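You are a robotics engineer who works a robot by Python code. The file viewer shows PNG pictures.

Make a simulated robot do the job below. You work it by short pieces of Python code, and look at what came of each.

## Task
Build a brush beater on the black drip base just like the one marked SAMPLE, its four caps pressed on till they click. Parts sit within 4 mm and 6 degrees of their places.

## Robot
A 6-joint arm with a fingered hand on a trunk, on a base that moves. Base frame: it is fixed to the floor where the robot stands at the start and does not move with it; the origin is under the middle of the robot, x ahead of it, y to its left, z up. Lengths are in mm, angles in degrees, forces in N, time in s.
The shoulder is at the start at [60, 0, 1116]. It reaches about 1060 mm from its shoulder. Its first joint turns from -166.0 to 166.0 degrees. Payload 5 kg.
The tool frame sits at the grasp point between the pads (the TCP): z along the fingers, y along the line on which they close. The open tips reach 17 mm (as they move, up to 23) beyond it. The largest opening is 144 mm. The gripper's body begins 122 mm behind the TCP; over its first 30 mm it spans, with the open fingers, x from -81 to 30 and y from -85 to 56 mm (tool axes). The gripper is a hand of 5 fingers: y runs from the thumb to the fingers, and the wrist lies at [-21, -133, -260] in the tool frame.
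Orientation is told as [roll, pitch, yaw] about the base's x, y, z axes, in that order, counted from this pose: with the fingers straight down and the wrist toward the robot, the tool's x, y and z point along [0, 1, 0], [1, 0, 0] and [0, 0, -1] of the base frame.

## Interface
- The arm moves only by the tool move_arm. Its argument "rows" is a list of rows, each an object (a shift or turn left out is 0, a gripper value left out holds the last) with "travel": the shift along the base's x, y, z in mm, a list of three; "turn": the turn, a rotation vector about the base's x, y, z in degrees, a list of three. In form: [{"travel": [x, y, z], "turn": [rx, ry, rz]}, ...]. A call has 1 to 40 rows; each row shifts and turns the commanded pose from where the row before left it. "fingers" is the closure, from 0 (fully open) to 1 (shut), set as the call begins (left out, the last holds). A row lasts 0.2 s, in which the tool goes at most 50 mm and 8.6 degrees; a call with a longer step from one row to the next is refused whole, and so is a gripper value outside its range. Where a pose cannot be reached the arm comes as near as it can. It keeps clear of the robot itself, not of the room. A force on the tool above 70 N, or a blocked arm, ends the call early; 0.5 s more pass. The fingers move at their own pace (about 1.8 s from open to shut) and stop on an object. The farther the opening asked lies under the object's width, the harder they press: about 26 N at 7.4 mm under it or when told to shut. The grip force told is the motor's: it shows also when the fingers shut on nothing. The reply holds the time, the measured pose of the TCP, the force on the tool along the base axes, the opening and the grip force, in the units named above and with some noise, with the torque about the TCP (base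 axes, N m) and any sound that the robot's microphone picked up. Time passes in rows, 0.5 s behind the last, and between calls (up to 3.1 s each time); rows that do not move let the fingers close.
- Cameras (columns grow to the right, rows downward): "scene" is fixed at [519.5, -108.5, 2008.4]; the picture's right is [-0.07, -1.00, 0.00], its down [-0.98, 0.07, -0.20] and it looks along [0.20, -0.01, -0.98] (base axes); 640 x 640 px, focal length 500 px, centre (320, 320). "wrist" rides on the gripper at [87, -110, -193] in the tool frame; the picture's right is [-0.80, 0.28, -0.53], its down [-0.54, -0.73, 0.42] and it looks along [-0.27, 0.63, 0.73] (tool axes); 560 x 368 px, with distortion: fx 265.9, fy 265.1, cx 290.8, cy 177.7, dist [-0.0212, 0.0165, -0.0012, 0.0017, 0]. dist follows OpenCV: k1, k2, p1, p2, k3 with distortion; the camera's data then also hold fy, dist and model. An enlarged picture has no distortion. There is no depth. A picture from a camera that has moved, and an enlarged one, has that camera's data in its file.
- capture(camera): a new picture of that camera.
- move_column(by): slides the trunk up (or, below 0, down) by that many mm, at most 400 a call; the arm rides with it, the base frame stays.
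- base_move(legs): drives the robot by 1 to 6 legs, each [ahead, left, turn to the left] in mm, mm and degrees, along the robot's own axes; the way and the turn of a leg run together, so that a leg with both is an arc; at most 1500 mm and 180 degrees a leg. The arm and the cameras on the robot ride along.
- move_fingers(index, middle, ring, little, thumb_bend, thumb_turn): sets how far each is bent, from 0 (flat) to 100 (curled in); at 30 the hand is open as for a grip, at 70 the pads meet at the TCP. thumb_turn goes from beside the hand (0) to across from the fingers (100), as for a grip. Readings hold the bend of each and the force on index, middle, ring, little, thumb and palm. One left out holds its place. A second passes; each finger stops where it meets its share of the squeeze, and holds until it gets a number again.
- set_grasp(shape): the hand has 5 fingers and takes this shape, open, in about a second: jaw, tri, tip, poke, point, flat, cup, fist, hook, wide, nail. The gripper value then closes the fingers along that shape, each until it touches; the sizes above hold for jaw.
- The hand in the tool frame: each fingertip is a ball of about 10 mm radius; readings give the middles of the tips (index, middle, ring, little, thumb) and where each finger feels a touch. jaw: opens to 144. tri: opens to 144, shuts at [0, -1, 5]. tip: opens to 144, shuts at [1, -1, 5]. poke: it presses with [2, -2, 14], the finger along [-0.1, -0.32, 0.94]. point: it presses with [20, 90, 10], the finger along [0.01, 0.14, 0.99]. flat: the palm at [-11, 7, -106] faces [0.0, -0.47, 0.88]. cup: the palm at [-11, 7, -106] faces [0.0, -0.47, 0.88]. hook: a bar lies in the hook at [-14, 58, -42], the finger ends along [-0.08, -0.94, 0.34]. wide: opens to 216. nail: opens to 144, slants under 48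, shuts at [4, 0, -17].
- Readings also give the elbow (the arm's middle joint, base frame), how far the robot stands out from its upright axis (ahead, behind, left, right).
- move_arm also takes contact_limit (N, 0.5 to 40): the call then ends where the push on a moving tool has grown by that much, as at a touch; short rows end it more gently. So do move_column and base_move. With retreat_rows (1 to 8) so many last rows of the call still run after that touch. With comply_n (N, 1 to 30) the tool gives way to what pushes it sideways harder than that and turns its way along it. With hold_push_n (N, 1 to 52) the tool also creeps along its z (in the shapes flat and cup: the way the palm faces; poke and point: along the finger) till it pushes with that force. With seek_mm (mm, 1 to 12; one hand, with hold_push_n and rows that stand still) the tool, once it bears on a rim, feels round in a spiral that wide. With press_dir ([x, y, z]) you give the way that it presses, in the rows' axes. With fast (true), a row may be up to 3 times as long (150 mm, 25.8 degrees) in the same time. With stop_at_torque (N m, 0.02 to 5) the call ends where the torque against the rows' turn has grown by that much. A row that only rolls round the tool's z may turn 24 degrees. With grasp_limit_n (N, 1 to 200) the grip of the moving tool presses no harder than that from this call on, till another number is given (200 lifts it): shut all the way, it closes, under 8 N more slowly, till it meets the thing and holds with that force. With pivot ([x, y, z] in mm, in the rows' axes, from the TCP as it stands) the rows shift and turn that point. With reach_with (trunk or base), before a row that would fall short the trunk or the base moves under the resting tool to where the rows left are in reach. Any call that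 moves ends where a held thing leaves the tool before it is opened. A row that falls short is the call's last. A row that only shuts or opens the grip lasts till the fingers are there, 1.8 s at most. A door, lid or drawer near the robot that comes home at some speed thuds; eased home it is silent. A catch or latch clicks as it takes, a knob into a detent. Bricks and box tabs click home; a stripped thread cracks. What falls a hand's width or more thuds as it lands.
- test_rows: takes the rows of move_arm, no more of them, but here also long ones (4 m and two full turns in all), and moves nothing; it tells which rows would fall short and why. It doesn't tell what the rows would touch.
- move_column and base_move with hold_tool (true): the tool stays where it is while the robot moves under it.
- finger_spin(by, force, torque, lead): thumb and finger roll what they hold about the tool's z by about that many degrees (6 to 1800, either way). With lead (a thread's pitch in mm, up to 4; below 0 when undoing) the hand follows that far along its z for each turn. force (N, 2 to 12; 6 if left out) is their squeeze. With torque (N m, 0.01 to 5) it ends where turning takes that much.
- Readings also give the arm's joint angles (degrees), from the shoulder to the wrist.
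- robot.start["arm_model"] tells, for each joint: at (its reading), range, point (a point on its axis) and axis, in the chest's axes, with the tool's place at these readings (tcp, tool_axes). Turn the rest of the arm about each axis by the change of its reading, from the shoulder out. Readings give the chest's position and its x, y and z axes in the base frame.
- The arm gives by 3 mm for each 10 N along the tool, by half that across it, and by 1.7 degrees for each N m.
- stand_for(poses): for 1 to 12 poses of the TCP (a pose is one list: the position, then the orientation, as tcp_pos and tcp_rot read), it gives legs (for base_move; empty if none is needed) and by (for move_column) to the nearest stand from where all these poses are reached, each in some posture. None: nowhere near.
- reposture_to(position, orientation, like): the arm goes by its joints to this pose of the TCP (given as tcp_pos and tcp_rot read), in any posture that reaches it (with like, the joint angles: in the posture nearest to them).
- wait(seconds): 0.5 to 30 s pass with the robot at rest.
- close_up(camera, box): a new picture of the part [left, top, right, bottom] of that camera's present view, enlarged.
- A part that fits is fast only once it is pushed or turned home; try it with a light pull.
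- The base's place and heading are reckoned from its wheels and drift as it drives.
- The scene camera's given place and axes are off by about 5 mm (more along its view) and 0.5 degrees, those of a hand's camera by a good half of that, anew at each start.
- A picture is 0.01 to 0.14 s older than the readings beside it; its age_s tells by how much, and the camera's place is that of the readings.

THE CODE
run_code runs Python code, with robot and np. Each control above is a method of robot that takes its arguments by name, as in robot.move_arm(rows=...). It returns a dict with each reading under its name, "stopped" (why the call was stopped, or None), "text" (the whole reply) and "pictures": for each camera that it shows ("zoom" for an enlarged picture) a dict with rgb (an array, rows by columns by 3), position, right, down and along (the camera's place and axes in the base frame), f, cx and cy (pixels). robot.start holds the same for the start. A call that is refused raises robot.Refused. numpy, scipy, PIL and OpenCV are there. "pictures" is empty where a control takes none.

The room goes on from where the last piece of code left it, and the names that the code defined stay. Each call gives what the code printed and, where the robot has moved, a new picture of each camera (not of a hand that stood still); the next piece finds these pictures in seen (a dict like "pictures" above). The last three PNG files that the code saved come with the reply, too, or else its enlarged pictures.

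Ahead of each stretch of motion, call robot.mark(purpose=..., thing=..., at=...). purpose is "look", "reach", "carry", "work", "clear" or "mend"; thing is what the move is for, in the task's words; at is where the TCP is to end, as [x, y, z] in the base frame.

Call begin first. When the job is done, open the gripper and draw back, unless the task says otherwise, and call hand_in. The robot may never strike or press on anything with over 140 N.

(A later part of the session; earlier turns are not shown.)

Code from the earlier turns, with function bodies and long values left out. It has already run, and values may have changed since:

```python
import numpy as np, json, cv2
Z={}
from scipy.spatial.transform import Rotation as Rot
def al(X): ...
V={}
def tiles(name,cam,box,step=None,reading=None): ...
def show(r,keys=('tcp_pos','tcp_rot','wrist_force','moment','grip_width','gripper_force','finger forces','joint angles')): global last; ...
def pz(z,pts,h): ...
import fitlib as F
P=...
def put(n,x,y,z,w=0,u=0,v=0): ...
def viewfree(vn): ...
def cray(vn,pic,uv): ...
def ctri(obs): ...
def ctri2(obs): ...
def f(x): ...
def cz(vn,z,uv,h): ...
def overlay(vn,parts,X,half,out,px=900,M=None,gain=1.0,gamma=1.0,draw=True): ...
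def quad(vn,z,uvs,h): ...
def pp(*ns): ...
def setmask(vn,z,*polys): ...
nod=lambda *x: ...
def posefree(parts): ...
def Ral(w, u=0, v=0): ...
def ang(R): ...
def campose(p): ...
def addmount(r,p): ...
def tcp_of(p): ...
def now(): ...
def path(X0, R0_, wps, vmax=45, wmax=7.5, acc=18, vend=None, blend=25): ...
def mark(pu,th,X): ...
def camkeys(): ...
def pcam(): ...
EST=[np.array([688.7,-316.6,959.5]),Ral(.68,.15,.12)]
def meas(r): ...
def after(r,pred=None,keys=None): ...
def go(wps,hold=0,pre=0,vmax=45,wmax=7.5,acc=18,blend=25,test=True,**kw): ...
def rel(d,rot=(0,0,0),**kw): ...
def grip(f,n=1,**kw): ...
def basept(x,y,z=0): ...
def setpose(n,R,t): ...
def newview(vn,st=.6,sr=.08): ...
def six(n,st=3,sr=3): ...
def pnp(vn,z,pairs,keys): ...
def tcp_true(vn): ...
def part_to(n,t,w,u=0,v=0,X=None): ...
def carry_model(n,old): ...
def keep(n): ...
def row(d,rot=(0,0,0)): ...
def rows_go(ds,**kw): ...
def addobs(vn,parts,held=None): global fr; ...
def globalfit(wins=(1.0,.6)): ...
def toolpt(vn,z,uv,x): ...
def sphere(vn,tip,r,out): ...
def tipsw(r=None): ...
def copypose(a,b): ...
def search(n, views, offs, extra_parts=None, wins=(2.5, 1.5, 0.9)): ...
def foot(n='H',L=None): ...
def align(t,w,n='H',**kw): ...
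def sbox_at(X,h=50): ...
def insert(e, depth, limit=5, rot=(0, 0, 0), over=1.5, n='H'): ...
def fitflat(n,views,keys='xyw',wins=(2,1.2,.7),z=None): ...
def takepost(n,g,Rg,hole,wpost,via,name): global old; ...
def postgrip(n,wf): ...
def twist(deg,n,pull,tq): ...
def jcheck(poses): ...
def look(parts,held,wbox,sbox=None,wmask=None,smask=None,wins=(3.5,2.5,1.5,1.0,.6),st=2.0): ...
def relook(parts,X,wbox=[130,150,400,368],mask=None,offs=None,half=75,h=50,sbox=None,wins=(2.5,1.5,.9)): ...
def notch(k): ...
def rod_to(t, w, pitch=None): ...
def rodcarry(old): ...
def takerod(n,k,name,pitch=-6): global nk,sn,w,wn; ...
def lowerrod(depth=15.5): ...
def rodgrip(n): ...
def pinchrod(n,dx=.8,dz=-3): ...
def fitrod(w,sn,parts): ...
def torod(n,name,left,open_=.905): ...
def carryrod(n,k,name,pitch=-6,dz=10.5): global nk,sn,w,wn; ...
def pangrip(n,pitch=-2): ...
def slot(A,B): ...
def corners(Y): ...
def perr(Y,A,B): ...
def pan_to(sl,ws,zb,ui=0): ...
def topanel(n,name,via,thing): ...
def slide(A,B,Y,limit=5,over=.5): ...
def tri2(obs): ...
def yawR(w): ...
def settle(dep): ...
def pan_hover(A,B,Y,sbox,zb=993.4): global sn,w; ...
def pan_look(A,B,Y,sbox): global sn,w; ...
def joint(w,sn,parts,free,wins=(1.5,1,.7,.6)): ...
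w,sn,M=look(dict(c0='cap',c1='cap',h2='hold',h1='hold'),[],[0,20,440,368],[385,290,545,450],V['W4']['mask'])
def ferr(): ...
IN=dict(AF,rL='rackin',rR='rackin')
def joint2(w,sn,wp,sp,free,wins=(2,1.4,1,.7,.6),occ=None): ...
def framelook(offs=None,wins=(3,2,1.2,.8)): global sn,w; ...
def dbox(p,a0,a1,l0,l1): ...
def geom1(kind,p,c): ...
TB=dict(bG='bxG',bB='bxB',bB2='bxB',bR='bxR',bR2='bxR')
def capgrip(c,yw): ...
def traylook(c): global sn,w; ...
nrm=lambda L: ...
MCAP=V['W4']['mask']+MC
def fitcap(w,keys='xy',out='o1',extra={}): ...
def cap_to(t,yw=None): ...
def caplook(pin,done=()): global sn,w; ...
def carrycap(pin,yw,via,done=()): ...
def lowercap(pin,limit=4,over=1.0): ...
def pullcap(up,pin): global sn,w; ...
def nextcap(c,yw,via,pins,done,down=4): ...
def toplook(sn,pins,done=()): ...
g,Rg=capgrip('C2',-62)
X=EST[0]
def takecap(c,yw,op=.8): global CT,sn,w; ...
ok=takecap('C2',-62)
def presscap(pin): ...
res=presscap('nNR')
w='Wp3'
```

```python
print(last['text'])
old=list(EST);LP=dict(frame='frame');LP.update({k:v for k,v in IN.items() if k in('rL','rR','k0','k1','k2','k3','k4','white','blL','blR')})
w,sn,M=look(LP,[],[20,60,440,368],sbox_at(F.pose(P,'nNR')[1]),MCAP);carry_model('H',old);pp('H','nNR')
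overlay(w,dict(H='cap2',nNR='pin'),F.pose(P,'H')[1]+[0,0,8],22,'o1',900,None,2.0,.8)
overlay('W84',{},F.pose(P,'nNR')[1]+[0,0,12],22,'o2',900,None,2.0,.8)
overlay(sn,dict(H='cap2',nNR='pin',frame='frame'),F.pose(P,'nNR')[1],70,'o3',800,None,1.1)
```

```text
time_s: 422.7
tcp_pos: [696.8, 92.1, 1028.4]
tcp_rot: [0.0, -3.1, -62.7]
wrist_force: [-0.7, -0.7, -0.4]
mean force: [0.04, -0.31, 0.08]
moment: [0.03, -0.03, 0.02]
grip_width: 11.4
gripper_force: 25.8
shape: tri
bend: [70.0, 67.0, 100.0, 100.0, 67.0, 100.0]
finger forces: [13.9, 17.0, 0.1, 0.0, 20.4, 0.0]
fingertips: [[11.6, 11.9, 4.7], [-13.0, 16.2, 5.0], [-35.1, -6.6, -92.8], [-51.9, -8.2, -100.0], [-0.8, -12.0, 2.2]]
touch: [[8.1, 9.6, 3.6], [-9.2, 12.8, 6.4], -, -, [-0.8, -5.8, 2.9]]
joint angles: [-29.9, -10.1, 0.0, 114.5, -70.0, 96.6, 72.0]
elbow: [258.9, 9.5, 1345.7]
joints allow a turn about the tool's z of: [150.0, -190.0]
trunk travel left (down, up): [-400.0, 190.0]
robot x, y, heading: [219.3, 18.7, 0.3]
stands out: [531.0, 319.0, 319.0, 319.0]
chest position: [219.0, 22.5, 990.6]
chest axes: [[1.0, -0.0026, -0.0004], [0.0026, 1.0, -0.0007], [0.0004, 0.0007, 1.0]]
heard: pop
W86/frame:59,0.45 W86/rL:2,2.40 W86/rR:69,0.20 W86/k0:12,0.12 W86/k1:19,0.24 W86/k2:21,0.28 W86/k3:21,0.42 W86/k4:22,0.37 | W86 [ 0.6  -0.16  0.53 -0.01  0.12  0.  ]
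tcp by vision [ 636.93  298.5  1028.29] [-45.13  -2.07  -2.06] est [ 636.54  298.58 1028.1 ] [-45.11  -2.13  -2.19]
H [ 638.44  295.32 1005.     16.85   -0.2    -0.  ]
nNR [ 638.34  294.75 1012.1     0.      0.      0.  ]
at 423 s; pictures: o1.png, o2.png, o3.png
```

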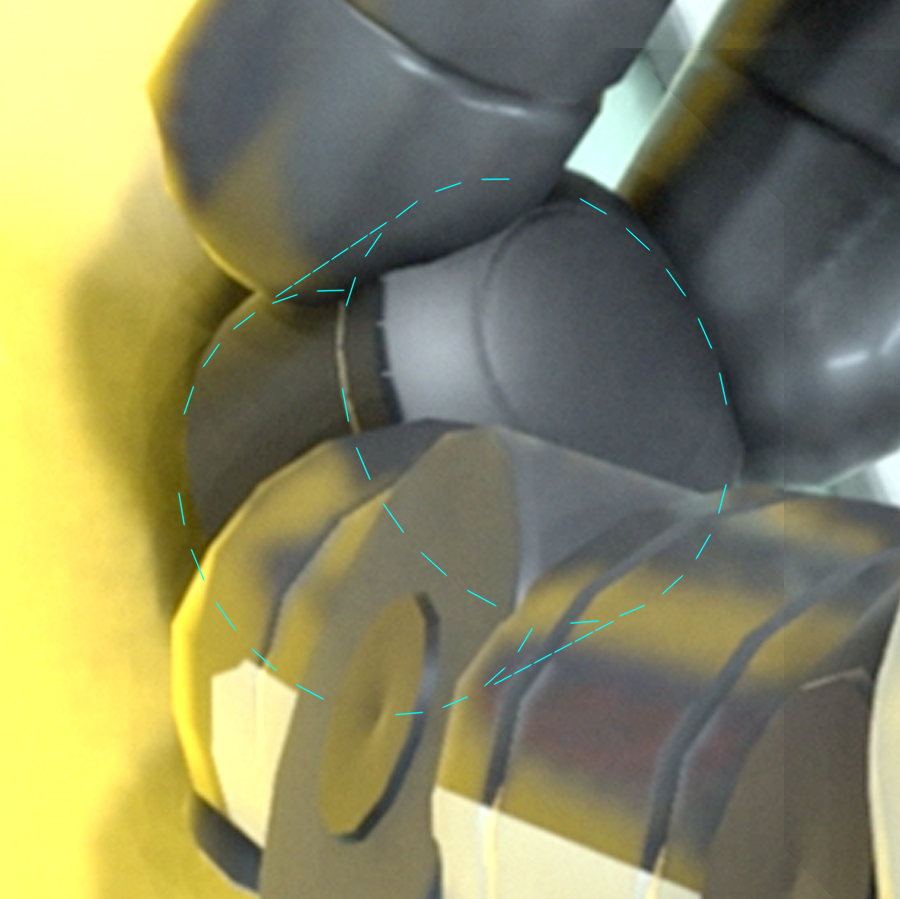

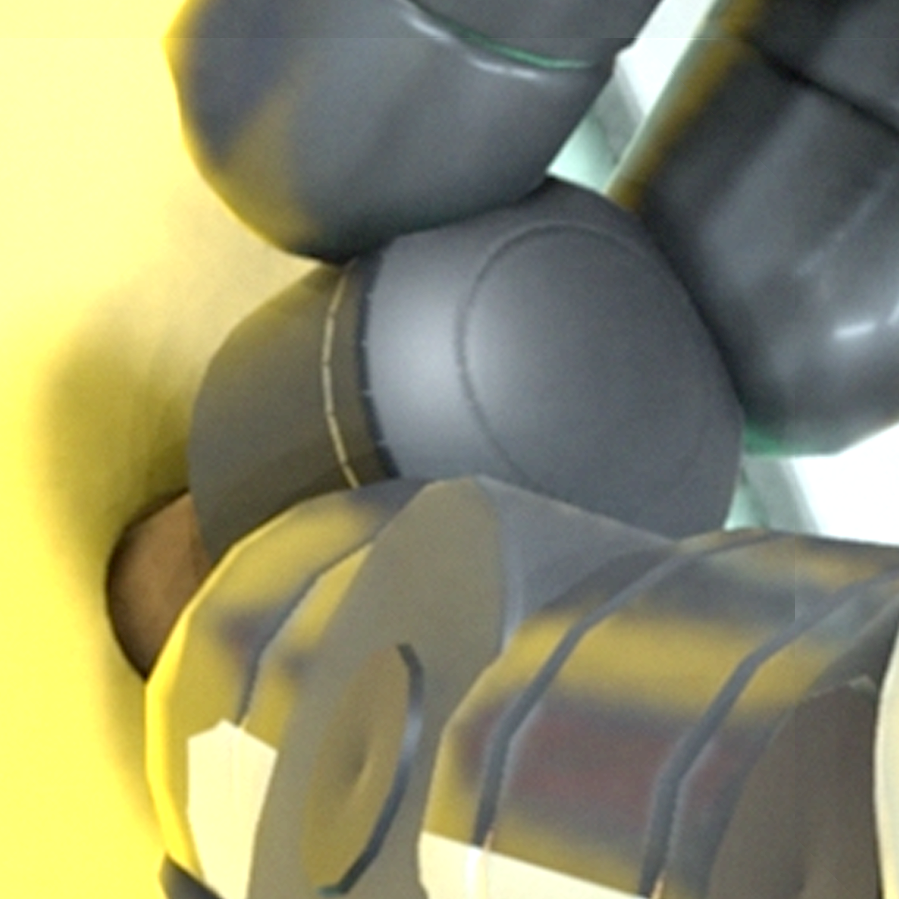

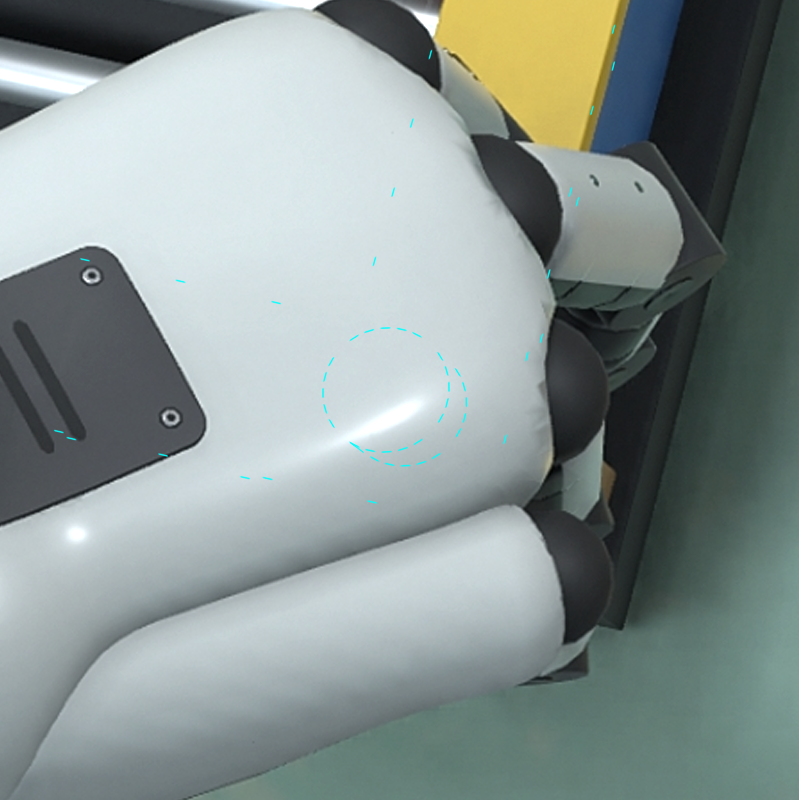

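```python
from scipy.optimize import least_squares
def rays(vn,q,pts): return [cray(vn,q,p) for p in pts]
def ringres(R,t,h,r,rs):
    out=[]
    for o,d in rs:
        o2=R.T@(o-t);d2=R.T@d;X=o2+d2*(h-o2[2])/d2[2];out.append(np.hypot(X[0],X[1])-r)
    return out
qcur=Z['o1'];q84=Z['o2'];wcur=w
overlay('W70',{},F.pose(P,'c1')[1]+[0,0,-11],20,'o0',700,None,2.6,.8);q70=Z['o0']
D70=dict(ring=[(296,275),(305,225),(340,193),(390,184),(320,350),(370,395),(430,410),(490,395),(515,350)],gro=[(203,235),(190,300),(197,350),(225,415),(270,470),(330,505),(400,517)],
 up=[(222,230),(213,290),(232,360),(275,435),(340,480),(420,497),(490,480),(545,420),(556,350),(535,270),(490,200),(420,153),(345,141),(280,157)],bot=[(110,320),(93,390),(103,460),(140,520),(200,572),(290,597),(350,588)])
R70={k:rays('W70',q70,v) for k,v in D70.items()}
f=lambda x:np.concatenate([ringres(np.eye(3),np.array([x[0],x[1],853.35]),h,r,R70[k]) for k,h,r in(('ring',x[2],x[3]),('gro',x[4],x[6]),('up',x[5],x[6]),('bot',.3,x[6]))])
s=least_squares(f,[809.5,-192.7,18.3,7,13.7,16.3,11]);print(s.x,np.std(s.fun));CP=dict(ring=(s.x[2],s.x[3]),gro=(s.x[4],s.x[6]),up=(s.x[5],s.x[6]),bot=(.3,s.x[6]))
def capfit(vn,q,D,t0,zs=1e3):
    RR={k:rays(vn,q,v) for k,v in D.items()}
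    f=lambda x:np.concatenate([ringres(F.rv((x[3],x[4],0)),x[:3],*CP[k],RR[k]) for k in RR]+[[(x[2]-t0[2])*.15/zs]])
    s=least_squares(f,np.r_[t0,0,0]);sd=np.sqrt(np.diag(np.linalg.inv(s.jac.T@s.jac)))*.15;print('bottom',s.x[:3],'tilt',s.x[3:],'rms %.2f'%np.std(s.fun),'sd',sd);return s.x
Dc=dict(ring=[(540,215),(505,240),(483,290),(480,340),(493,390),(512,420)],up=[(383,290),(382,330),(388,375),(400,415),(565,170),(600,185),(741,450),(738,480)],gro=[(343,305),(340,345),(345,390),(355,430)],bot=[(255,297),(220,325),(197,370),(186,430),(190,490),(203,535)])
for zs in(1e3,1): x=capfit(wcur,qcur,Dc,np.array([638.4,295.3,1005.]),zs)
D84=dict(ring=[(570,225),(510,242),(472,295),(461,360),(478,430),(515,480)],up=[(378,258),(363,330),(372,410),(395,470),(555,176),(600,195),(741,410),(738,470),(724,525)],gro=[(350,265),(328,330),(329,410),(352,482)],bot=[(280,295),(230,335),(200,385),(189,450),(195,520),(210,560)])
for zs in(1e3,1): x=capfit('W84',q84,D84,np.array([638.6,294.1,1016.35]),zs)
```

```text
[ 809.35 -192.69   19.13    6.98   13.5    16.5    10.88] 0.12281397131305281
bottom [ 638.98  295.69 1005.62] tilt [5.88 0.24] rms 0.09 sd [0.17 0.51 0.67 0.31 0.42]
bottom [ 639.02  295.55 1005.43] tilt [5.88 0.23] rms 0.09 sd [0.15 0.42 0.56 0.31 0.42]
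bottom [ 638.62  294.2  1016.21] tilt [ 0.85 -0.64] rms 0.14 sd [0.15 0.48 0.63 0.32 0.39]
bottom [ 638.61  294.23 1016.25] tilt [ 0.85 -0.63] rms 0.14 sd [0.14 0.41 0.53 0.32 0.39]
at 423 s; pictures: o0.png
```

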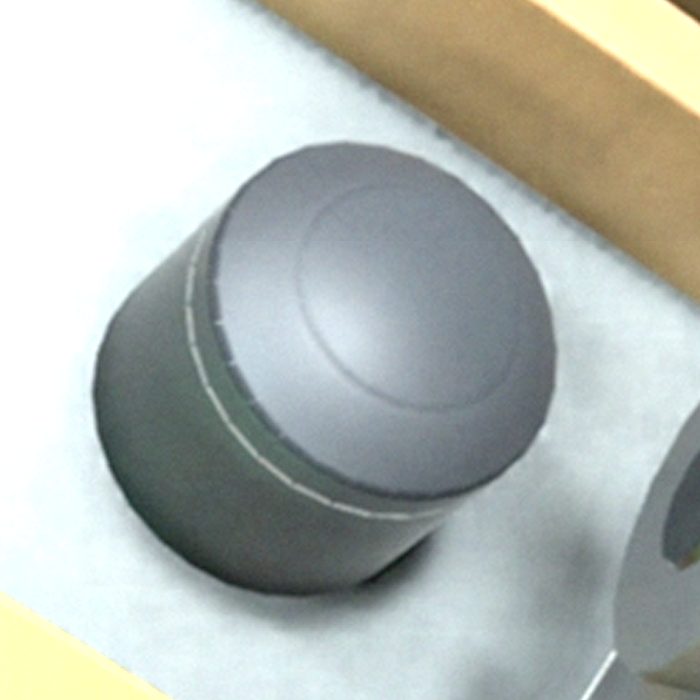

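```python
put('H',639.0,295.6,1005.5,0,5.88,.23);t=F.pose(P,'nNR')[1];old=list(EST)
e=cap_to(t+[0,0,2.2]);print(e[0],ang(e[1]));mark('mend','cap',e[0])
r=go([e],acc=2,vmax=3.5,wmax=1.8,blend=2,hold=2);carry_model('H',old);print(r['fingertips'],r.get('touch'),r.get('heard'))
old=list(EST);w,sn,M=look(LP,[],[20,60,440,368],None,MCAP);carry_model('H',old);pp('H','nNR')
overlay(w,dict(H='cap2',nNR='pin'),F.pose(P,'H')[1]+[0,0,8],22,'o1',900,None,2.0,.8)
```

```text
[ 636.19  299.97 1036.67] [-45.02  -7.94  -2.3 ]
t 424.2 stopped: None al [ 637.52  301.37 1038.3 ] wrist_force [0.8, -0.2, -0.7] | moment [0.02, -0.03, -0.01] | grip_width 11.0 | gripper_force 26.2 | finger forces [13.0, 15.9, 0.2, 0.0, 20.5, 0.0] | joint angles [-32.8, -6.9, 0.0, 111.7, -76.7, 103.9, 69.1]
   extra {'mean force': [-0.31, 0.2, 0.17], 'touch': [[8.2, 9.4, 4.8], [-8.8, 12.9, 5.7], None, None, [-0.6, -6.5, 3.1]], "joints allow a turn about the tool's z of": [70.0, -190.0]}
   meas [ 636.53  300.68 1038.55] [-45.04  -7.98  -2.54] err [0.34 0.71 1.89] [-0.04 -0.24  0.  ] chest z 990.6
[[11.6, 11.9, 4.7], [-13.0, 16.2, 5.0], [-35.1, -6.6, -92.8], [-51.9, -8.2, -100.0], [0.0, -12.4, 2.7]] [[8.2, 9.4, 4.8], [-8.8, 12.9, 5.7], None, None, [-0.6, -6.5, 3.1]] None
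W87/frame:60,0.76 W87/rR:70,0.28 W87/k0:11,0.07 W87/k1:22,0.29 W87/k2:19,0.53 W87/k3:20,0.29 W87/k4:20,0.28 | W87 [ 1.62  1.44 -1.49 -0.15  0.09 -0.09]
tcp by vision [ 636.63  300.92 1037.72] [-45.09  -8.06  -2.42] est [ 636.53  300.68 1038.55] [-45.04  -7.98  -2.54]
H [ 638.83  295.66 1015.37   -0.06   -0.11   -0.13]
nNR [ 638.34  294.75 1012.1     0.      0.      0.  ]
at 424 s; pictures: scene, wrist, o1.png
```

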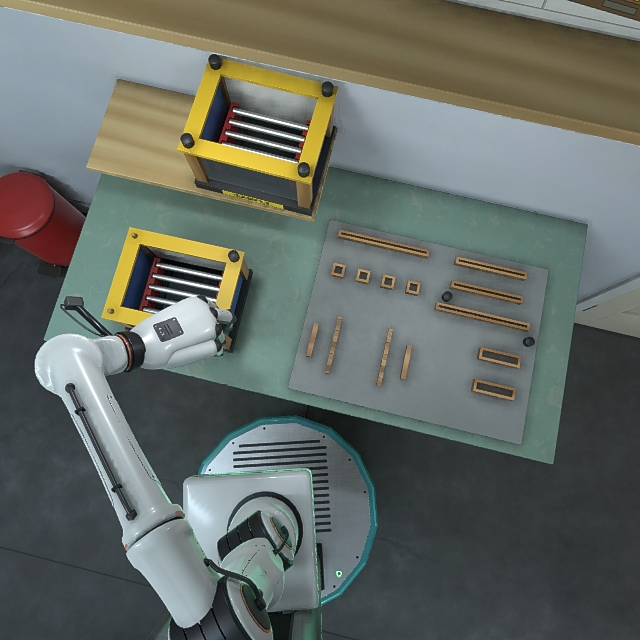

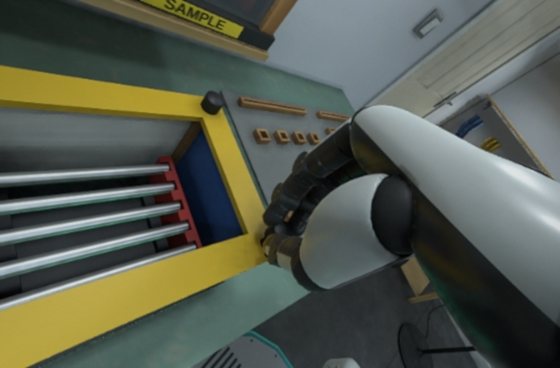

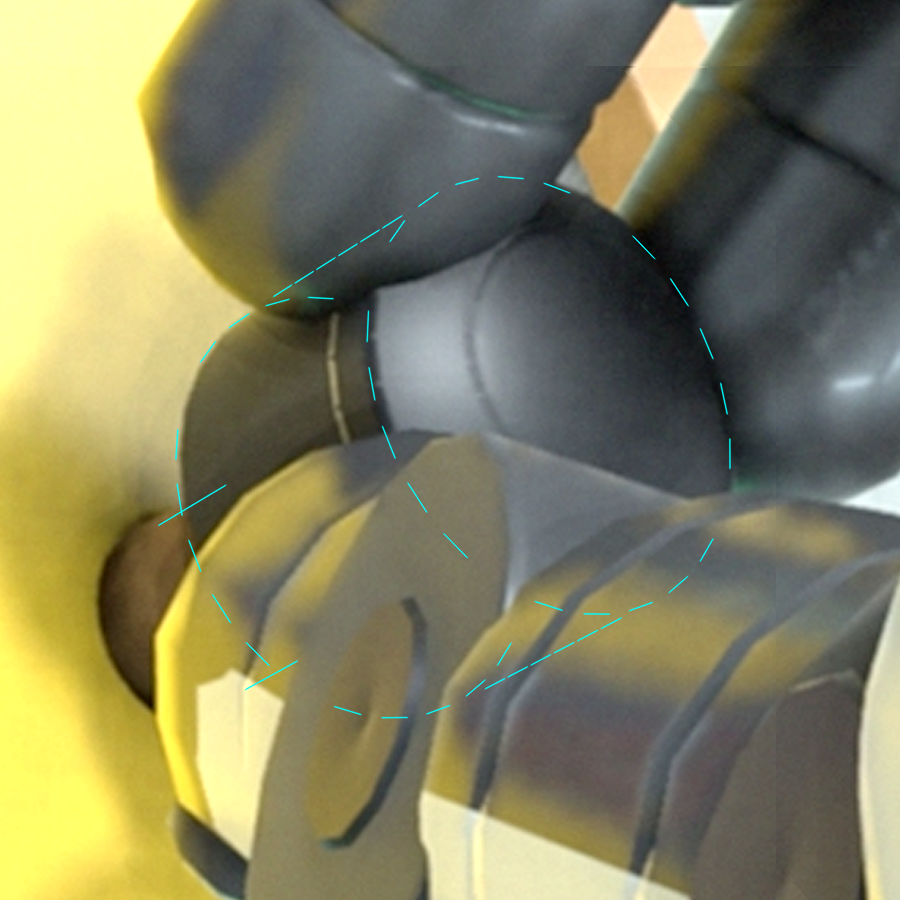

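```python
Dn=dict(ring=[(535,222),(497,255),(472,310),(472,365),(490,415)],up=[(375,300),(373,345),(382,400),(570,192),(600,203),(732,470)],gro=[(334,320),(332,360),(337,405),(347,438)],bot=[(245,318),(210,355),(190,400),(180,460),(183,510),(190,545)])
x=capfit(w,Z['o1'],Dn,F.pose(P,'H')[1],.5);put('H',*x[:3],0,x[3],x[4])
r=lowercap('nNR',limit=6,over=2.5);print(r.get('heard'),r['wrist_force'])
```

```text
bottom [ 638.69  295.45 1015.34] tilt [-0.23  1.  ] rms 0.14 sd [0.14 0.39 0.41 0.34 0.46]
t 427.1 stopped: stopped in row 11: the force on the tool changed by as much as was asked; the commanded pose now lies on the row's line, as far along as the tool got al [ 637.49  299.48 1023.1 ] wrist_force [-0.1, 1.3, 1.6] | moment [0.07, -0.01, -0.05] | grip_width 11.4 | gripper_force 26.0 | finger forces [11.7, 13.6, 0.1, 0.0, 23.3, 0.0] | joint angles [-32.6, -6.6, 0.0, 113.5, -75.6, 101.5, 71.6]
   extra {'touch': [[7.7, 9.2, 4.5], [-11.0, 11.3, 6.0], None, None, [-0.3, -6.7, 4.9]], "joints allow a turn about the tool's z of": [90.0, -190.0], 'heard': 'snap', 'stopped in row 11': "the force on the tool changed by as much as was asked; the commanded pose now lies on the row's line, as far along as the tool got"}
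   meas [ 636.53  298.95 1022.04] [-45.14  -7.91  -2.58] err [ 0.25 -1.27  3.01] [ 0.16 -0.17 -0.03] chest z 990.6
cap bottom over frame 0.5 [[11.6, 11.9, 4.7], [-14.4, 15.9, 5.6], [-35.1, -6.6, -92.8], [-51.9, -8.2, -100.0], [0.0, -12.4, 2.7]] [[7.7, 9.2, 4.5], [-11.0, 11.3, 6.0], None, None, [-0.3, -6.7, 4.9]]
0, 319.0, 319.0]
chest position: [219.0, 22.6, 990.6]
chest axes: [[1.0, -0.0026, -0.0004], [0.0026, 1.0, -0.0008], [0.0004, 0.0008, 1.0]]
heard: snap
stopped in row 11: the force on the tool changed by as much as was asked; the commanded pose now lies on the row's line, as far along as the tool got
snap [-0.1, 1.3, 1.6]
at 427 s; pictures: scene, wrist
```

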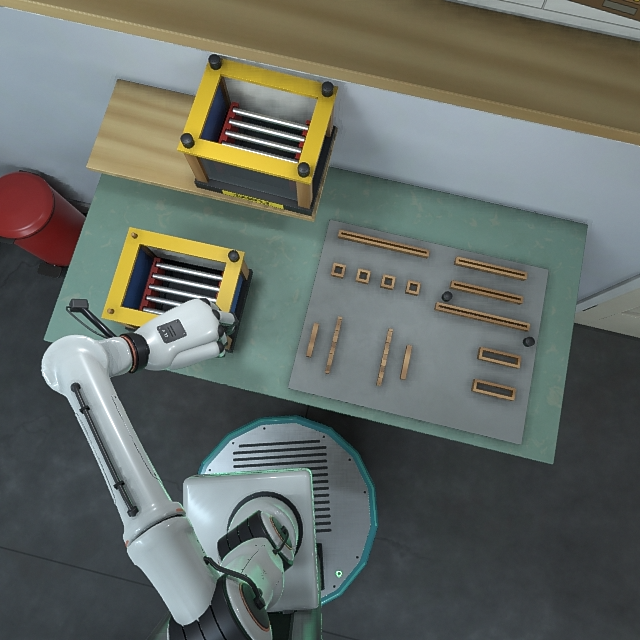

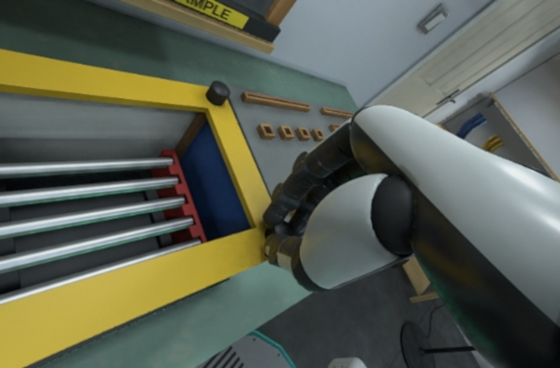

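```python
def lightpull(up,lim):
    old=list(EST);n=int(np.ceil(up/.6));r=rows_go([[0,0,up/n]]*n+[[0,0,0]]*2,contact_limit=lim);EST[:]=meas(r);carry_model('H',old)
    print('rose %.1f'%(EST[0][2]-old[0][2]),r['wrist_force'],r.get('mean force'),'heard',r.get('heard'),r['stopped']);return r
mark('work','cap',EST[0]+[0,0,1]);r=lightpull(3.2,4)
```

```text
t 428.9 stopped: None al [ 636.16  299.37 1023.5 ] wrist_force [0.8, 0.6, -3.8] | moment [0.13, -0.01, -0.01] | grip_width 11.3 | gripper_force 26.1 | finger forces [11.7, 12.7, 0.0, 0.1, 21.7, 0.0] | joint angles [-32.7, -6.8, 0.0, 113.5, -75.7, 101.8, 71.3]
   extra {'mean force': [0.57, 0.6, -2.7], 'touch': [[7.8, 10.7, 4.9], [-9.7, 13.2, 6.3], None, None, [-0.6, -6.8, 5.3]], "joints allow a turn about the tool's z of": [90.0, -190.0]}
   meas [ 636.06  299.05 1023.72] [-45.1   -7.85  -2.48] err [-0.48  0.1  -1.53] [0.05 0.1  0.03] chest z 990.6
rose 1.7 [0.8, 0.6, -3.8] [0.57, 0.6, -2.7] heard None None
at 429 s; pictures: scene, wrist
```

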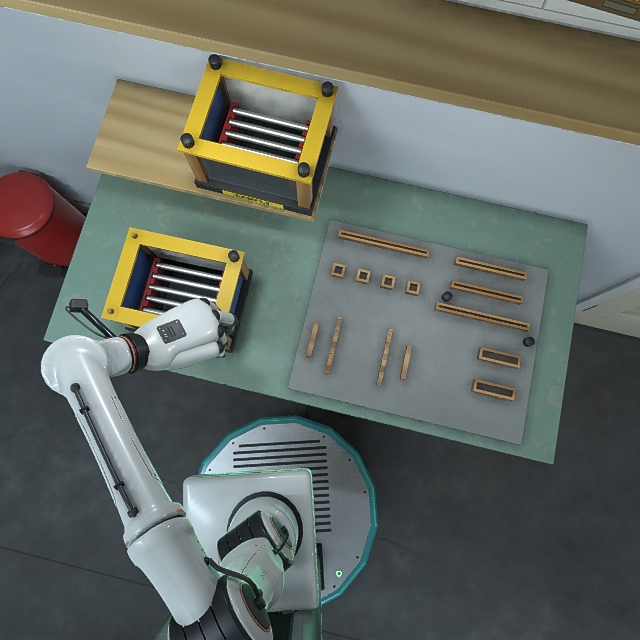

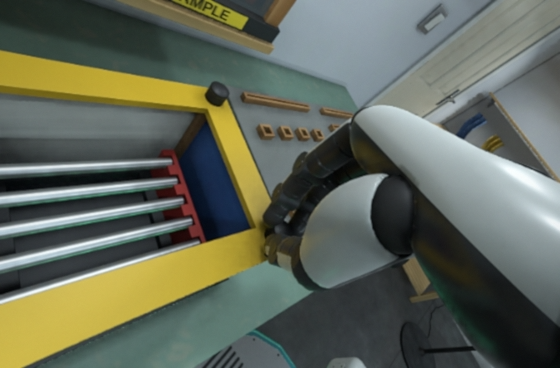

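```python
def nextcap(c,yw,via,pins,done,down=2.5):
    r=rows_go([[0,0,-down*.6],[0,0,-down*.4]]);h=[r.get('heard')]
    mark('clear','cap',EST[0]+[0,0,40]);r=grip(.8);h.append(r.get('heard'))
    g,Rg=capgrip(c,yw);mark('reach','cap',g);X=EST[0];y0=ang(EST[1])[0]
    Ry=lambda f:F.rv((0,0,(y0-yw)*(1-f)))@Rg
    wps=[(X+[0,0,42],EST[1])]+[(p,Ry(f)) for p,f in via]+[(g+[0,5,80],Rg),(g+[0,0,32],Rg)]
    r=go(wps,acc=10,blend=20,hold=1);h.append(r.get('heard'));print(r['fingertips'],'heard',h)
    traylook(c);toplook(sn,pins,done)
nextcap('C3',-80,[((745,170,1064),.15),((795,-150,1015),.7)],['nFL','nNL'],['nFR','nNR'])
```

```text
t 429.8 stopped: None al [ 637.1   298.72 1023.  ] wrist_force [0.5, 0.9, -0.8] | moment [0.13, 0.03, 0.02] | grip_width 11.3 | gripper_force 26.4 | finger forces [11.5, 12.9, 0.0, 0.0, 22.0, 0.1] | joint angles [-32.6, -6.7, 0.0, 113.6, -75.6, 101.6, 71.5]
   extra {'touch': [[7.8, 10.3, 4.6], [-10.1, 12.8, 6.6], None, None, [0.3, -6.8, 4.7]], "joints allow a turn about the tool's z of": [90.0, -190.0]}
   meas [ 636.19  298.8  1022.77] [-45.04  -7.83  -2.49] err [ 0.13 -0.25  1.55] [0.02 0.   0.06] chest z 990.6
t 431.3 stopped: None al [ 637.06  298.5  1023.1 ] wrist_force [0.7, 0.2, -0.2] | moment [-0.04, -0.01, 0.01] | grip_width 31.5 | gripper_force 0.1 | finger forces [0.1, 0.1, 0.1, 0.0, 0.0, 0.1] | joint angles [-32.6, -6.6, 0.0, 113.5, -75.7, 101.7, 71.4]
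   extra {'mean force': [0.03, -0.04, 1.17], "joints allow a turn about the tool's z of": [90.0, -190.0]}
   meas [ 636.17  298.56 1022.85] [-45.1   -7.95  -2.47] err [-0.02 -0.24  0.08] [-0.12  0.01 -0.07] chest z 990.5
   tips [[11.1, 24.4, 5.1], [-11.8, 23.7, 5.5], [-35.3, -9.0, -80.4], [-52.2, -10.7, -89.4], [0.2, -32.0, 5.5]]
t 437.1 stopped: None al [ 810.99 -377.45  908.5 ] wrist_force [0.5, 0.3, -1.3] | moment [-0.02, -0.02, 0.01] | grip_width 30.0 | gripper_force 0.0 | finger forces [0.0, 0.0, 0.0, 0.0, 0.1, 0.1] | joint angles [51.3, 30.6, 0.0, 80.7, -54.3, 53.8, 54.5]
   extra {"joints allow a turn about the tool's z of": [60.0, -30.0]}
   meas [ 811.32 -377.23  908.29] [-80.06  -2.9   -0.44] err [-0.28  0.9  -0.11] [ 0.05  0.07 -0.06] chest z 990.6
[[12.1, 25.2, 5.6], [-11.8, 23.7, 5.5], [-35.2, -10.5, -77.7], [-50.6, -10.5, -87.4], [-0.4, -25.9, 4.2]] heard [None, None, None]
W88/bG:31,0.41 W88/bB:31,0.29 W88/bB2:19,0.35 W88/bR:17,0.56 W88/bR2:13,0.34 W88/C3:29,1.70 | W88 [-1.01 -1.34 -0.28 -0.06 -0.01 -0.06]
tcp by vision [ 810.55 -378.48  907.92] [-80.07  -2.88  -0.48] est [ 811.46 -377.68  908.35] [-80.03  -2.93  -0.48]
[[ 827.59 -401.57  901.01]
 [ 803.79 -404.21  901.05]
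 [ 806.46 -353.39  899.81]] [ 812.55 -380.09  853.35]
S88/frame:115,0.21 frame [718.07 405.27 999.15   1.23   0.07  -0.11]
S88/nFL:22,0.46 nFL [ 798.    514.95 1012.1     0.      0.      0.  ]
S88/nNL:22,0.35 nNL [ 632.05  510.78 1012.1     0.      0.      0.  ]
S88/KFR:36,0.16 KFR [804.4  299.61 999.15   0.     0.     0.  ]
S88/KNR:45,0.25 KNR [638.23 294.62 999.15   0.     0.     0.  ]
at 437 s; pictures: scene, wrist, o1.png, o2.png
```

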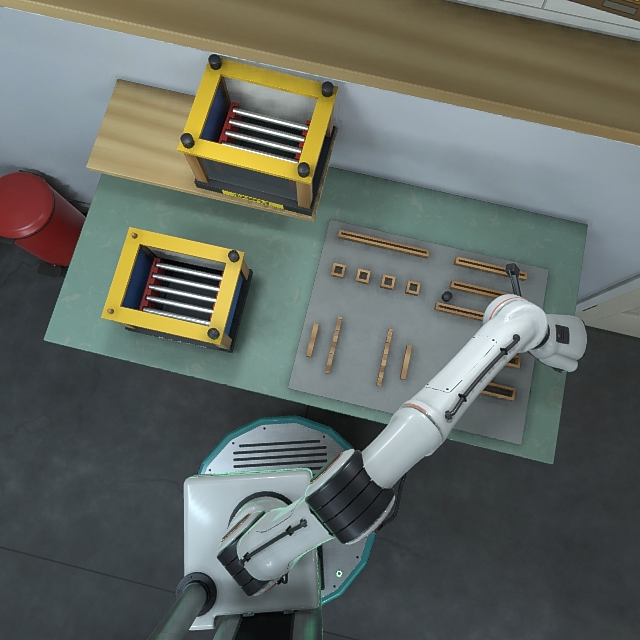

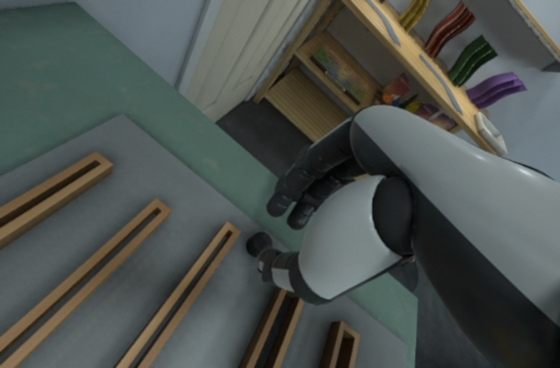

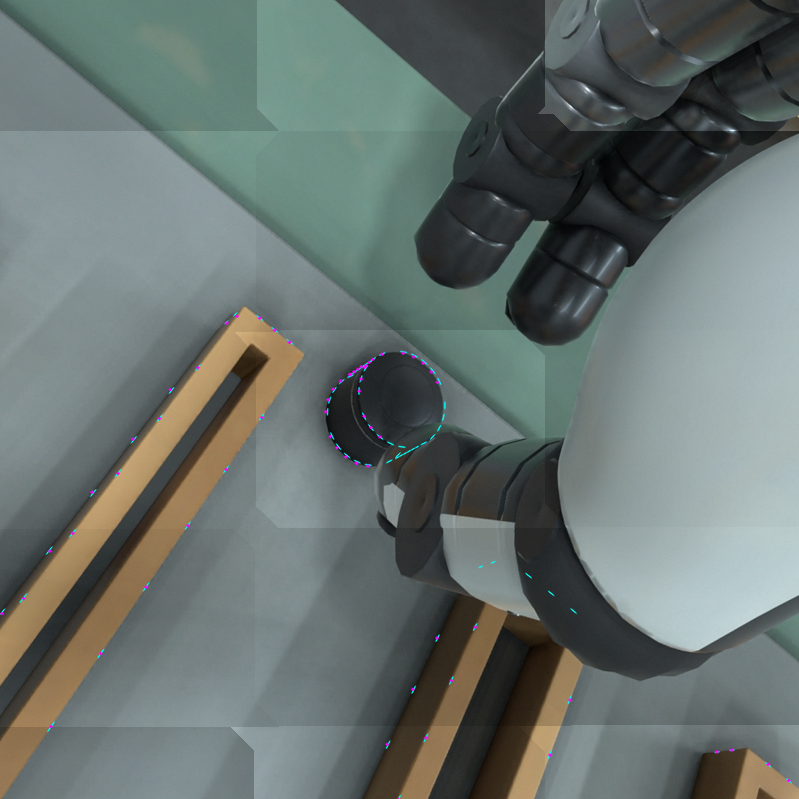

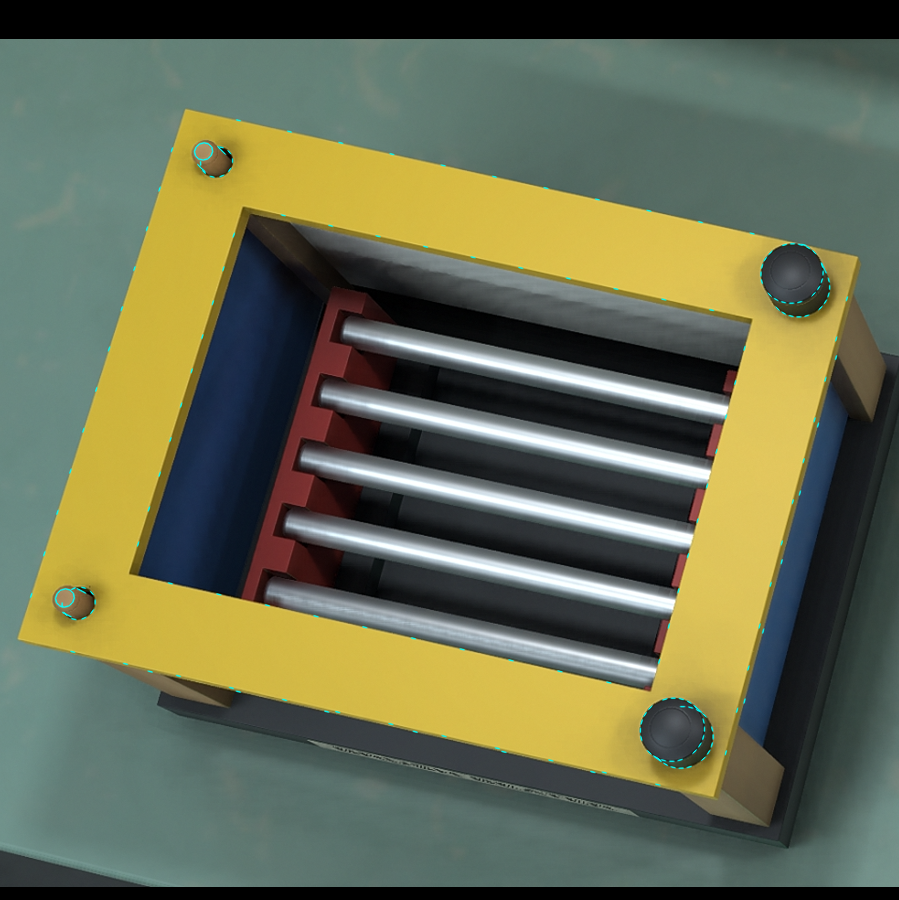

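```python
ok=takecap('C3',-80);print(ok)
if ok:
    del TB['C3'];carrycap('nNL',-30,[((795,-130,1005),.3),((765,170,1066),.75)],done=['nFR','nNR'])
```

```text
t 439.1 stopped: None al [ 810.71 -377.54  876.3 ] wrist_force [1.0, 1.0, 1.0] | moment [0.05, -0.07, -0.01] | grip_width 30.2 | gripper_force 0.1 | finger forces [0.1, 0.0, 0.0, 0.1, 1.8, 0.1] | joint angles [51.3, 32.3, 0.0, 82.7, -55.8, 50.6, 58.9]
   extra {'touch': [None, None, None, None, [4.9, -29.7, 17.0]], "joints allow a turn about the tool's z of": [60.0, -30.0]}
   meas [ 810.63 -377.15  876.29] [-79.98  -2.86  -0.42] err [-0.97  0.98 -0.11] [0.09 0.1  0.02] chest z 990.6
[[12.1, 25.2, 5.6], [-11.8, 23.7, 5.5], [-35.2, -10.5, -77.7], [-50.6, -10.5, -87.4], [-0.4, -25.9, 4.2]] [None, None, None, None, [4.9, -29.7, 17.0]]
t 440.8 stopped: None al [ 810.42 -377.63  875.8 ] wrist_force [0.0, 0.5, 0.7] | moment [-0.02, -0.01, -0.04] | grip_width 10.4 | gripper_force 26.3 | finger forces [12.1, 13.0, 0.0, 0.0, 21.6, 0.0] | joint angles [51.2, 32.3, 0.0, 82.7, -55.9, 50.5, 59.1]
   extra {'mean force': [0.04, 0.18, 1.46], 'touch': [[7.7, 7.5, 5.0], [-8.8, 9.1, 7.4], None, None, [-1.2, -9.4, 4.0]], "joints allow a turn about the tool's z of": [60.0, -30.0]}
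   meas [ 811.52 -377.4   875.45] [-80.02  -2.85  -0.43] err [ 0.4   0.25 -0.9 ] [ 0.06  0.04 -0.03] chest z 990.6
   tips [[12.8, 11.1, 4.5], [-13.6, 13.5, 4.6], [-35.2, -9.0, -87.9], [-51.8, -9.4, -96.0], [-0.5, -16.2, 2.8]]
[[7.7, 7.5, 5.0], [-8.8, 9.1, 7.4], None, None, [-1.2, -9.4, 4.0]]
W89/bG:30,0.46 W89/bB:25,0.34 W89/bB2:13,0.55 W89/bR:16,0.49 W89/bR2:13,0.33 | W89 [-1.48 -0.32  0.05 -0.05 -0.01 -0.04]
tcp by vision [ 811.09 -377.61  875.25] [-80.07  -2.78  -0.45] est [ 811.32 -377.52  875.89] [-80.    -2.88  -0.45]
[(6.8, [810.7, -379.5]), (6.8, [810.7, -379.5]), (6.8, [810.7, -379.5]), (6.8, [810.7, -379.5]), (6.8, [810.7, -379.5])]
W89/H:9,0.44
H [ 810.7  -379.47  853.35    0.      0.      0.  ]
cap bottom in tool [-0.69  0.69 21.96]
True
t 447.5 stopped: None al [ 631.01  512.38 1040.2 ] wrist_force [-0.3, -0.1, -0.3] | moment [-0.02, 0.04, 0.03] | grip_width 10.2 | gripper_force 26.0 | finger forces [14.2, 15.4, 0.1, 0.0, 21.6, 0.0] | joint angles [-45.4, 11.5, 0.0, 88.8, -71.4, 101.4, 67.3]
   extra {'mean force': [0.01, -0.2, -0.27], 'touch': [[9.0, 8.6, 4.6], [-7.3, 10.4, 6.8], None, None, [0.3, -7.8, 3.7]], "joints allow a turn about the tool's z of": [50.0, -190.0]}
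   meas [ 630.76  512.6  1039.77] [-30.07  -1.66  -2.27] err [-0.11  0.33  1.77] [-0.22  0.15 -0.08] chest z 990.0
[[12.8, 11.1, 4.5], [-13.6, 14.3, 4.9], [-35.7, -6.7, -93.1], [-52.0, -6.4, -99.8], [0.3, -15.6, 2.3]] [[9.0, 8.6, 4.6], [-7.3, 10.4, 6.8], None, None, [0.3, -7.8, 3.7]]
W90/frame:52,0.28 W90/nFL:14,1.39 W90/k1:1,0.87 W90/k3:3,0.12 W90/k4:9,0.19 | W90 [ 0.71 -0.28  0.48 -0.   -0.06  0.03]
tcp by vision [ 631.47  512.56 1039.89] [-30.11  -1.61  -2.24] est [ 630.76  512.6  1039.77] [-30.07  -1.66  -2.27]
[(6.8, [633.3, 511.3]), (6.0, [633.3, 511.4]), (6.0, [633.3, 511.4]), (5.9, [633.3, 511.3]), (5.9, [633.3, 511.4])]
W90/H:9,0.58
H [ 633.34  511.3  1017.99   49.95   -0.17    0.18]
cap bottom in tool [-0.05  1.19 21.98]
fit - carried [0.76 0.3  0.  ]
cap - pin top [1.29 0.52 5.89]
at 447 s; pictures: scene, wrist, o2.png, o1.png, o3.png
```

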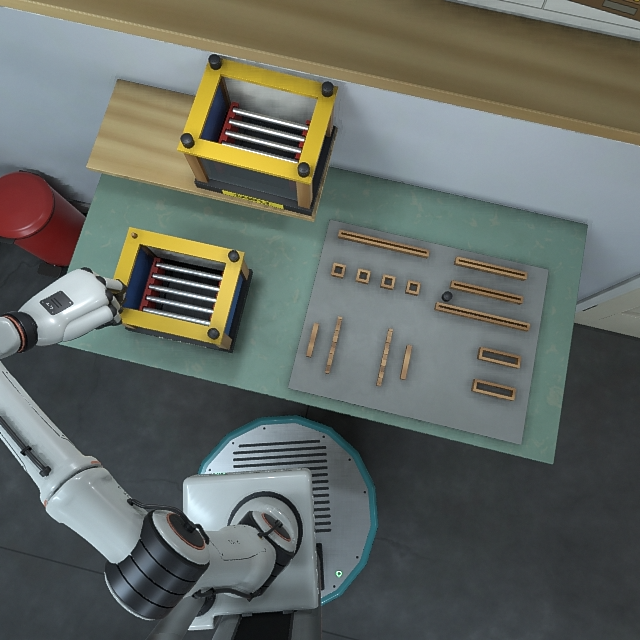

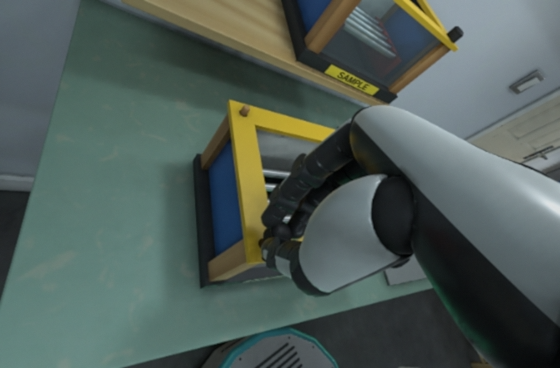

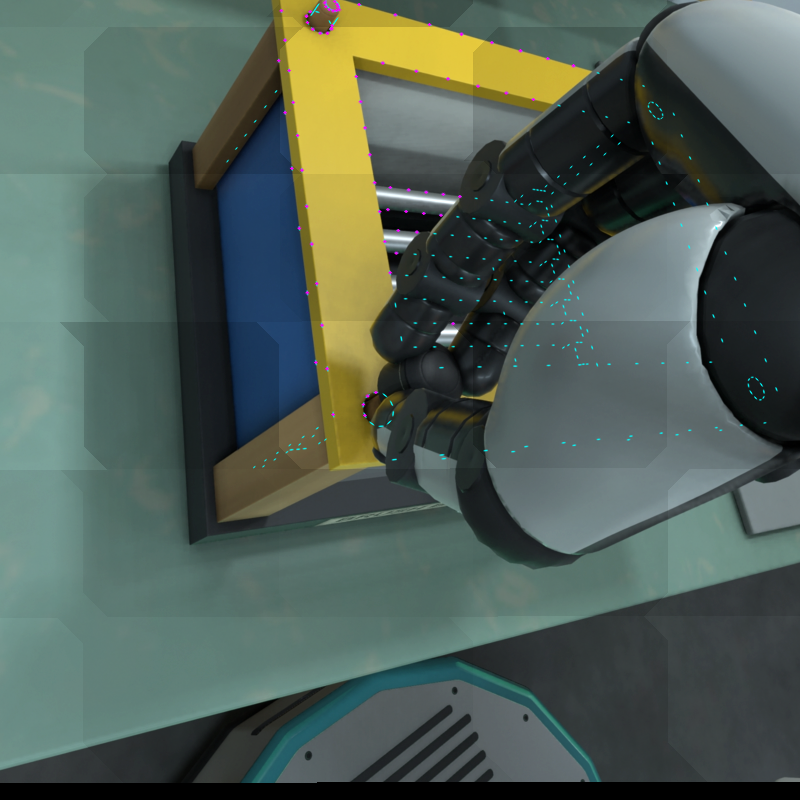

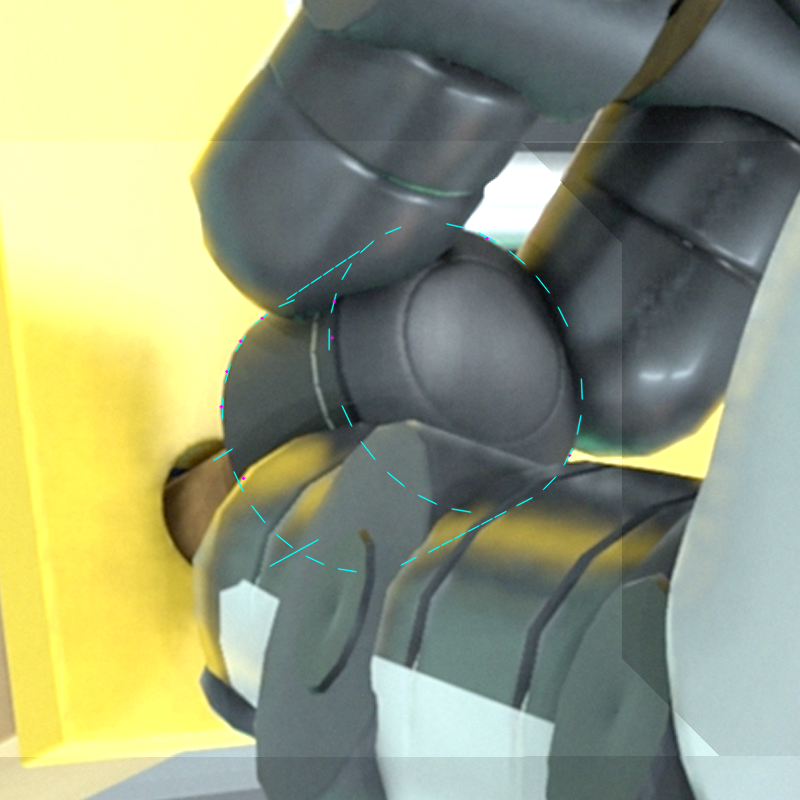

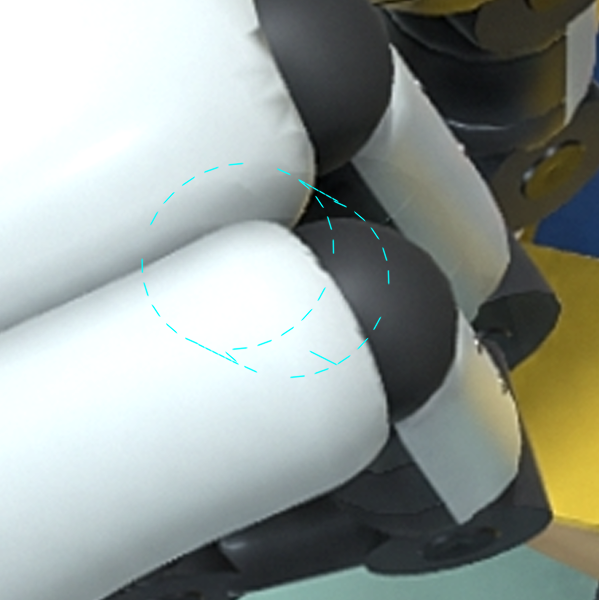

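```python
Dn=dict(ring=[(470,258),(430,270),(406,320),(412,380),(445,425),(500,445),(545,420),(560,380)],up=[(338,305),(336,345),(346,395),(358,420),(470,232),(510,250),(580,420),(570,460)],gro=[(316,322),(314,360),(322,400),(332,428)],bot=[(265,316),(238,345),(225,385),(224,430),(232,462)])
x=capfit(w,Z['o1'],Dn,F.pose(P,'H')[1],.5);put('H',*x[:3],0,x[3],x[4])
def lowercap(pin,limit=6,over=2.5):
    old=list(EST);t=F.pose(P,pin)[1];h=P['H.z']-t[2];d0=max(h-3,.2);X1,R1=cap_to([t[0],t[1],P['H.z']-d0])
    ds=[(X1-EST[0],Rot.from_matrix(R1@EST[1].T).as_rotvec(degrees=True))];rem=P['H.z']-d0-P['frame.z']+over;st=[.8,1.5,2,2.5];print(ds[0])
    while rem>1e-6:
        d=min(st.pop(0) if st else (2.5 if rem>7 else 1.3),rem);ds.append([0,0,-d]);rem-=d
    r=rows_go(ds,contact_limit=limit);carry_model('H',old);print('cap bottom over frame %.1f'%(P['H.z']-P['frame.z']),r['fingertips'],r.get('touch'),'heard',r.get('heard'),r['wrist_force']);return r
if abs(x[3])<4 and abs(x[4])<4: r=lowercap('nNL')
```

```text
bottom [ 633.28  511.3  1017.67] tilt [1.46 0.92] rms 0.11 sd [0.19 0.28 0.39 0.3  0.44]
(array([-1.59,  0.05, -2.64]), array([-1.46, -0.92, -0.  ]))
t 450.7 stopped: stopped in row 13: the force on the tool changed by as much as was asked; the commanded pose now lies on the row's line, as far along as the tool got al [ 630.61  513.31 1023.4 ] wrist_force [-0.8, -1.1, 0.1] | moment [-0.11, 0.1, -0.02] | grip_width 10.1 | gripper_force 26.0 | finger forces [18.6, 24.3, 0.0, 0.0, 25.8, 0.0] | joint angles [-46.3, 12.5, 0.0, 90.7, -72.8, 100.4, 70.1]
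   extra {'touch': [[10.4, 7.3, 4.9], [-7.0, 10.7, 11.1], None, None, [0.8, -8.6, 5.3]], "joints allow a turn about the tool's z of": [60.0, -190.0], 'heard': 'snap', 'stopped in row 13': "the force on the tool changed by as much as was asked; the commanded pose now lies on the row's line, as far along as the tool got"}
   meas [ 630.26  512.57 1022.66] [-30.12  -3.15  -3.51] err [ 0.37 -0.04  3.87] [-0.07 -0.34 -0.02] chest z 989.9
cap bottom over frame 1.4 [[13.8, 10.3, 4.8], [-12.0, 14.2, 4.6], [-35.7, -6.7, -93.1], [-52.0, -6.4, -99.8], [0.2, -16.6, 3.6]] [[10.4, 7.3, 4.9], [-7.0, 10.7, 11.1], None, None, [0.8, -8.6, 5.3]] heard snap [-0.8, -1.1, 0.1]
at 451 s; pictures: scene, wrist
```

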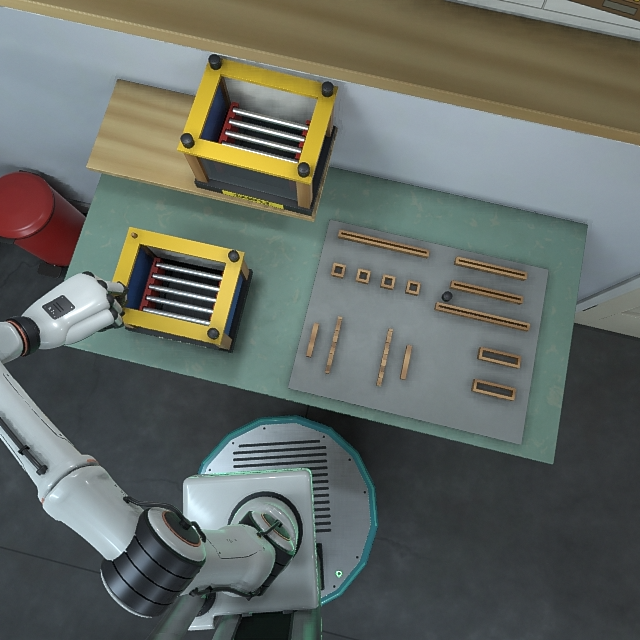

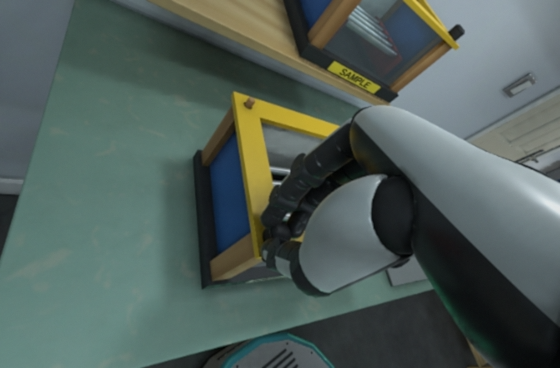

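```python
old=list(EST);LP=dict(frame='frame',nFL='pin')
w,sn,M=look(LP,[],[120,60,440,368],None,MCAP);carry_model('H',old);pp('H','nNL')
put('KNL',P['nNL.x'],P['nNL.y'],P['frame.z'])
overlay(w,dict(KNL='cap2',frame='frame'),F.pose(P,'KNL')[1]+[0,0,8],24,'o1',900,None,2.0,.8)
```

```text
W91/frame:47,0.09 W91/nFL:21,2.39 | W91 [ 0.62  0.88 -0.2  -0.   -0.05 -0.04]
tcp by vision [ 630.61  512.67 1021.78] [-30.14  -3.08  -3.5 ] est [ 630.26  512.57 1022.66] [-30.12  -3.15  -3.51]
H [632.91 510.85 999.65  -0.04  -0.    -0.34]
nNL [ 632.05  510.78 1012.1     0.      0.      0.  ]
at 451 s; pictures: o1.png
```

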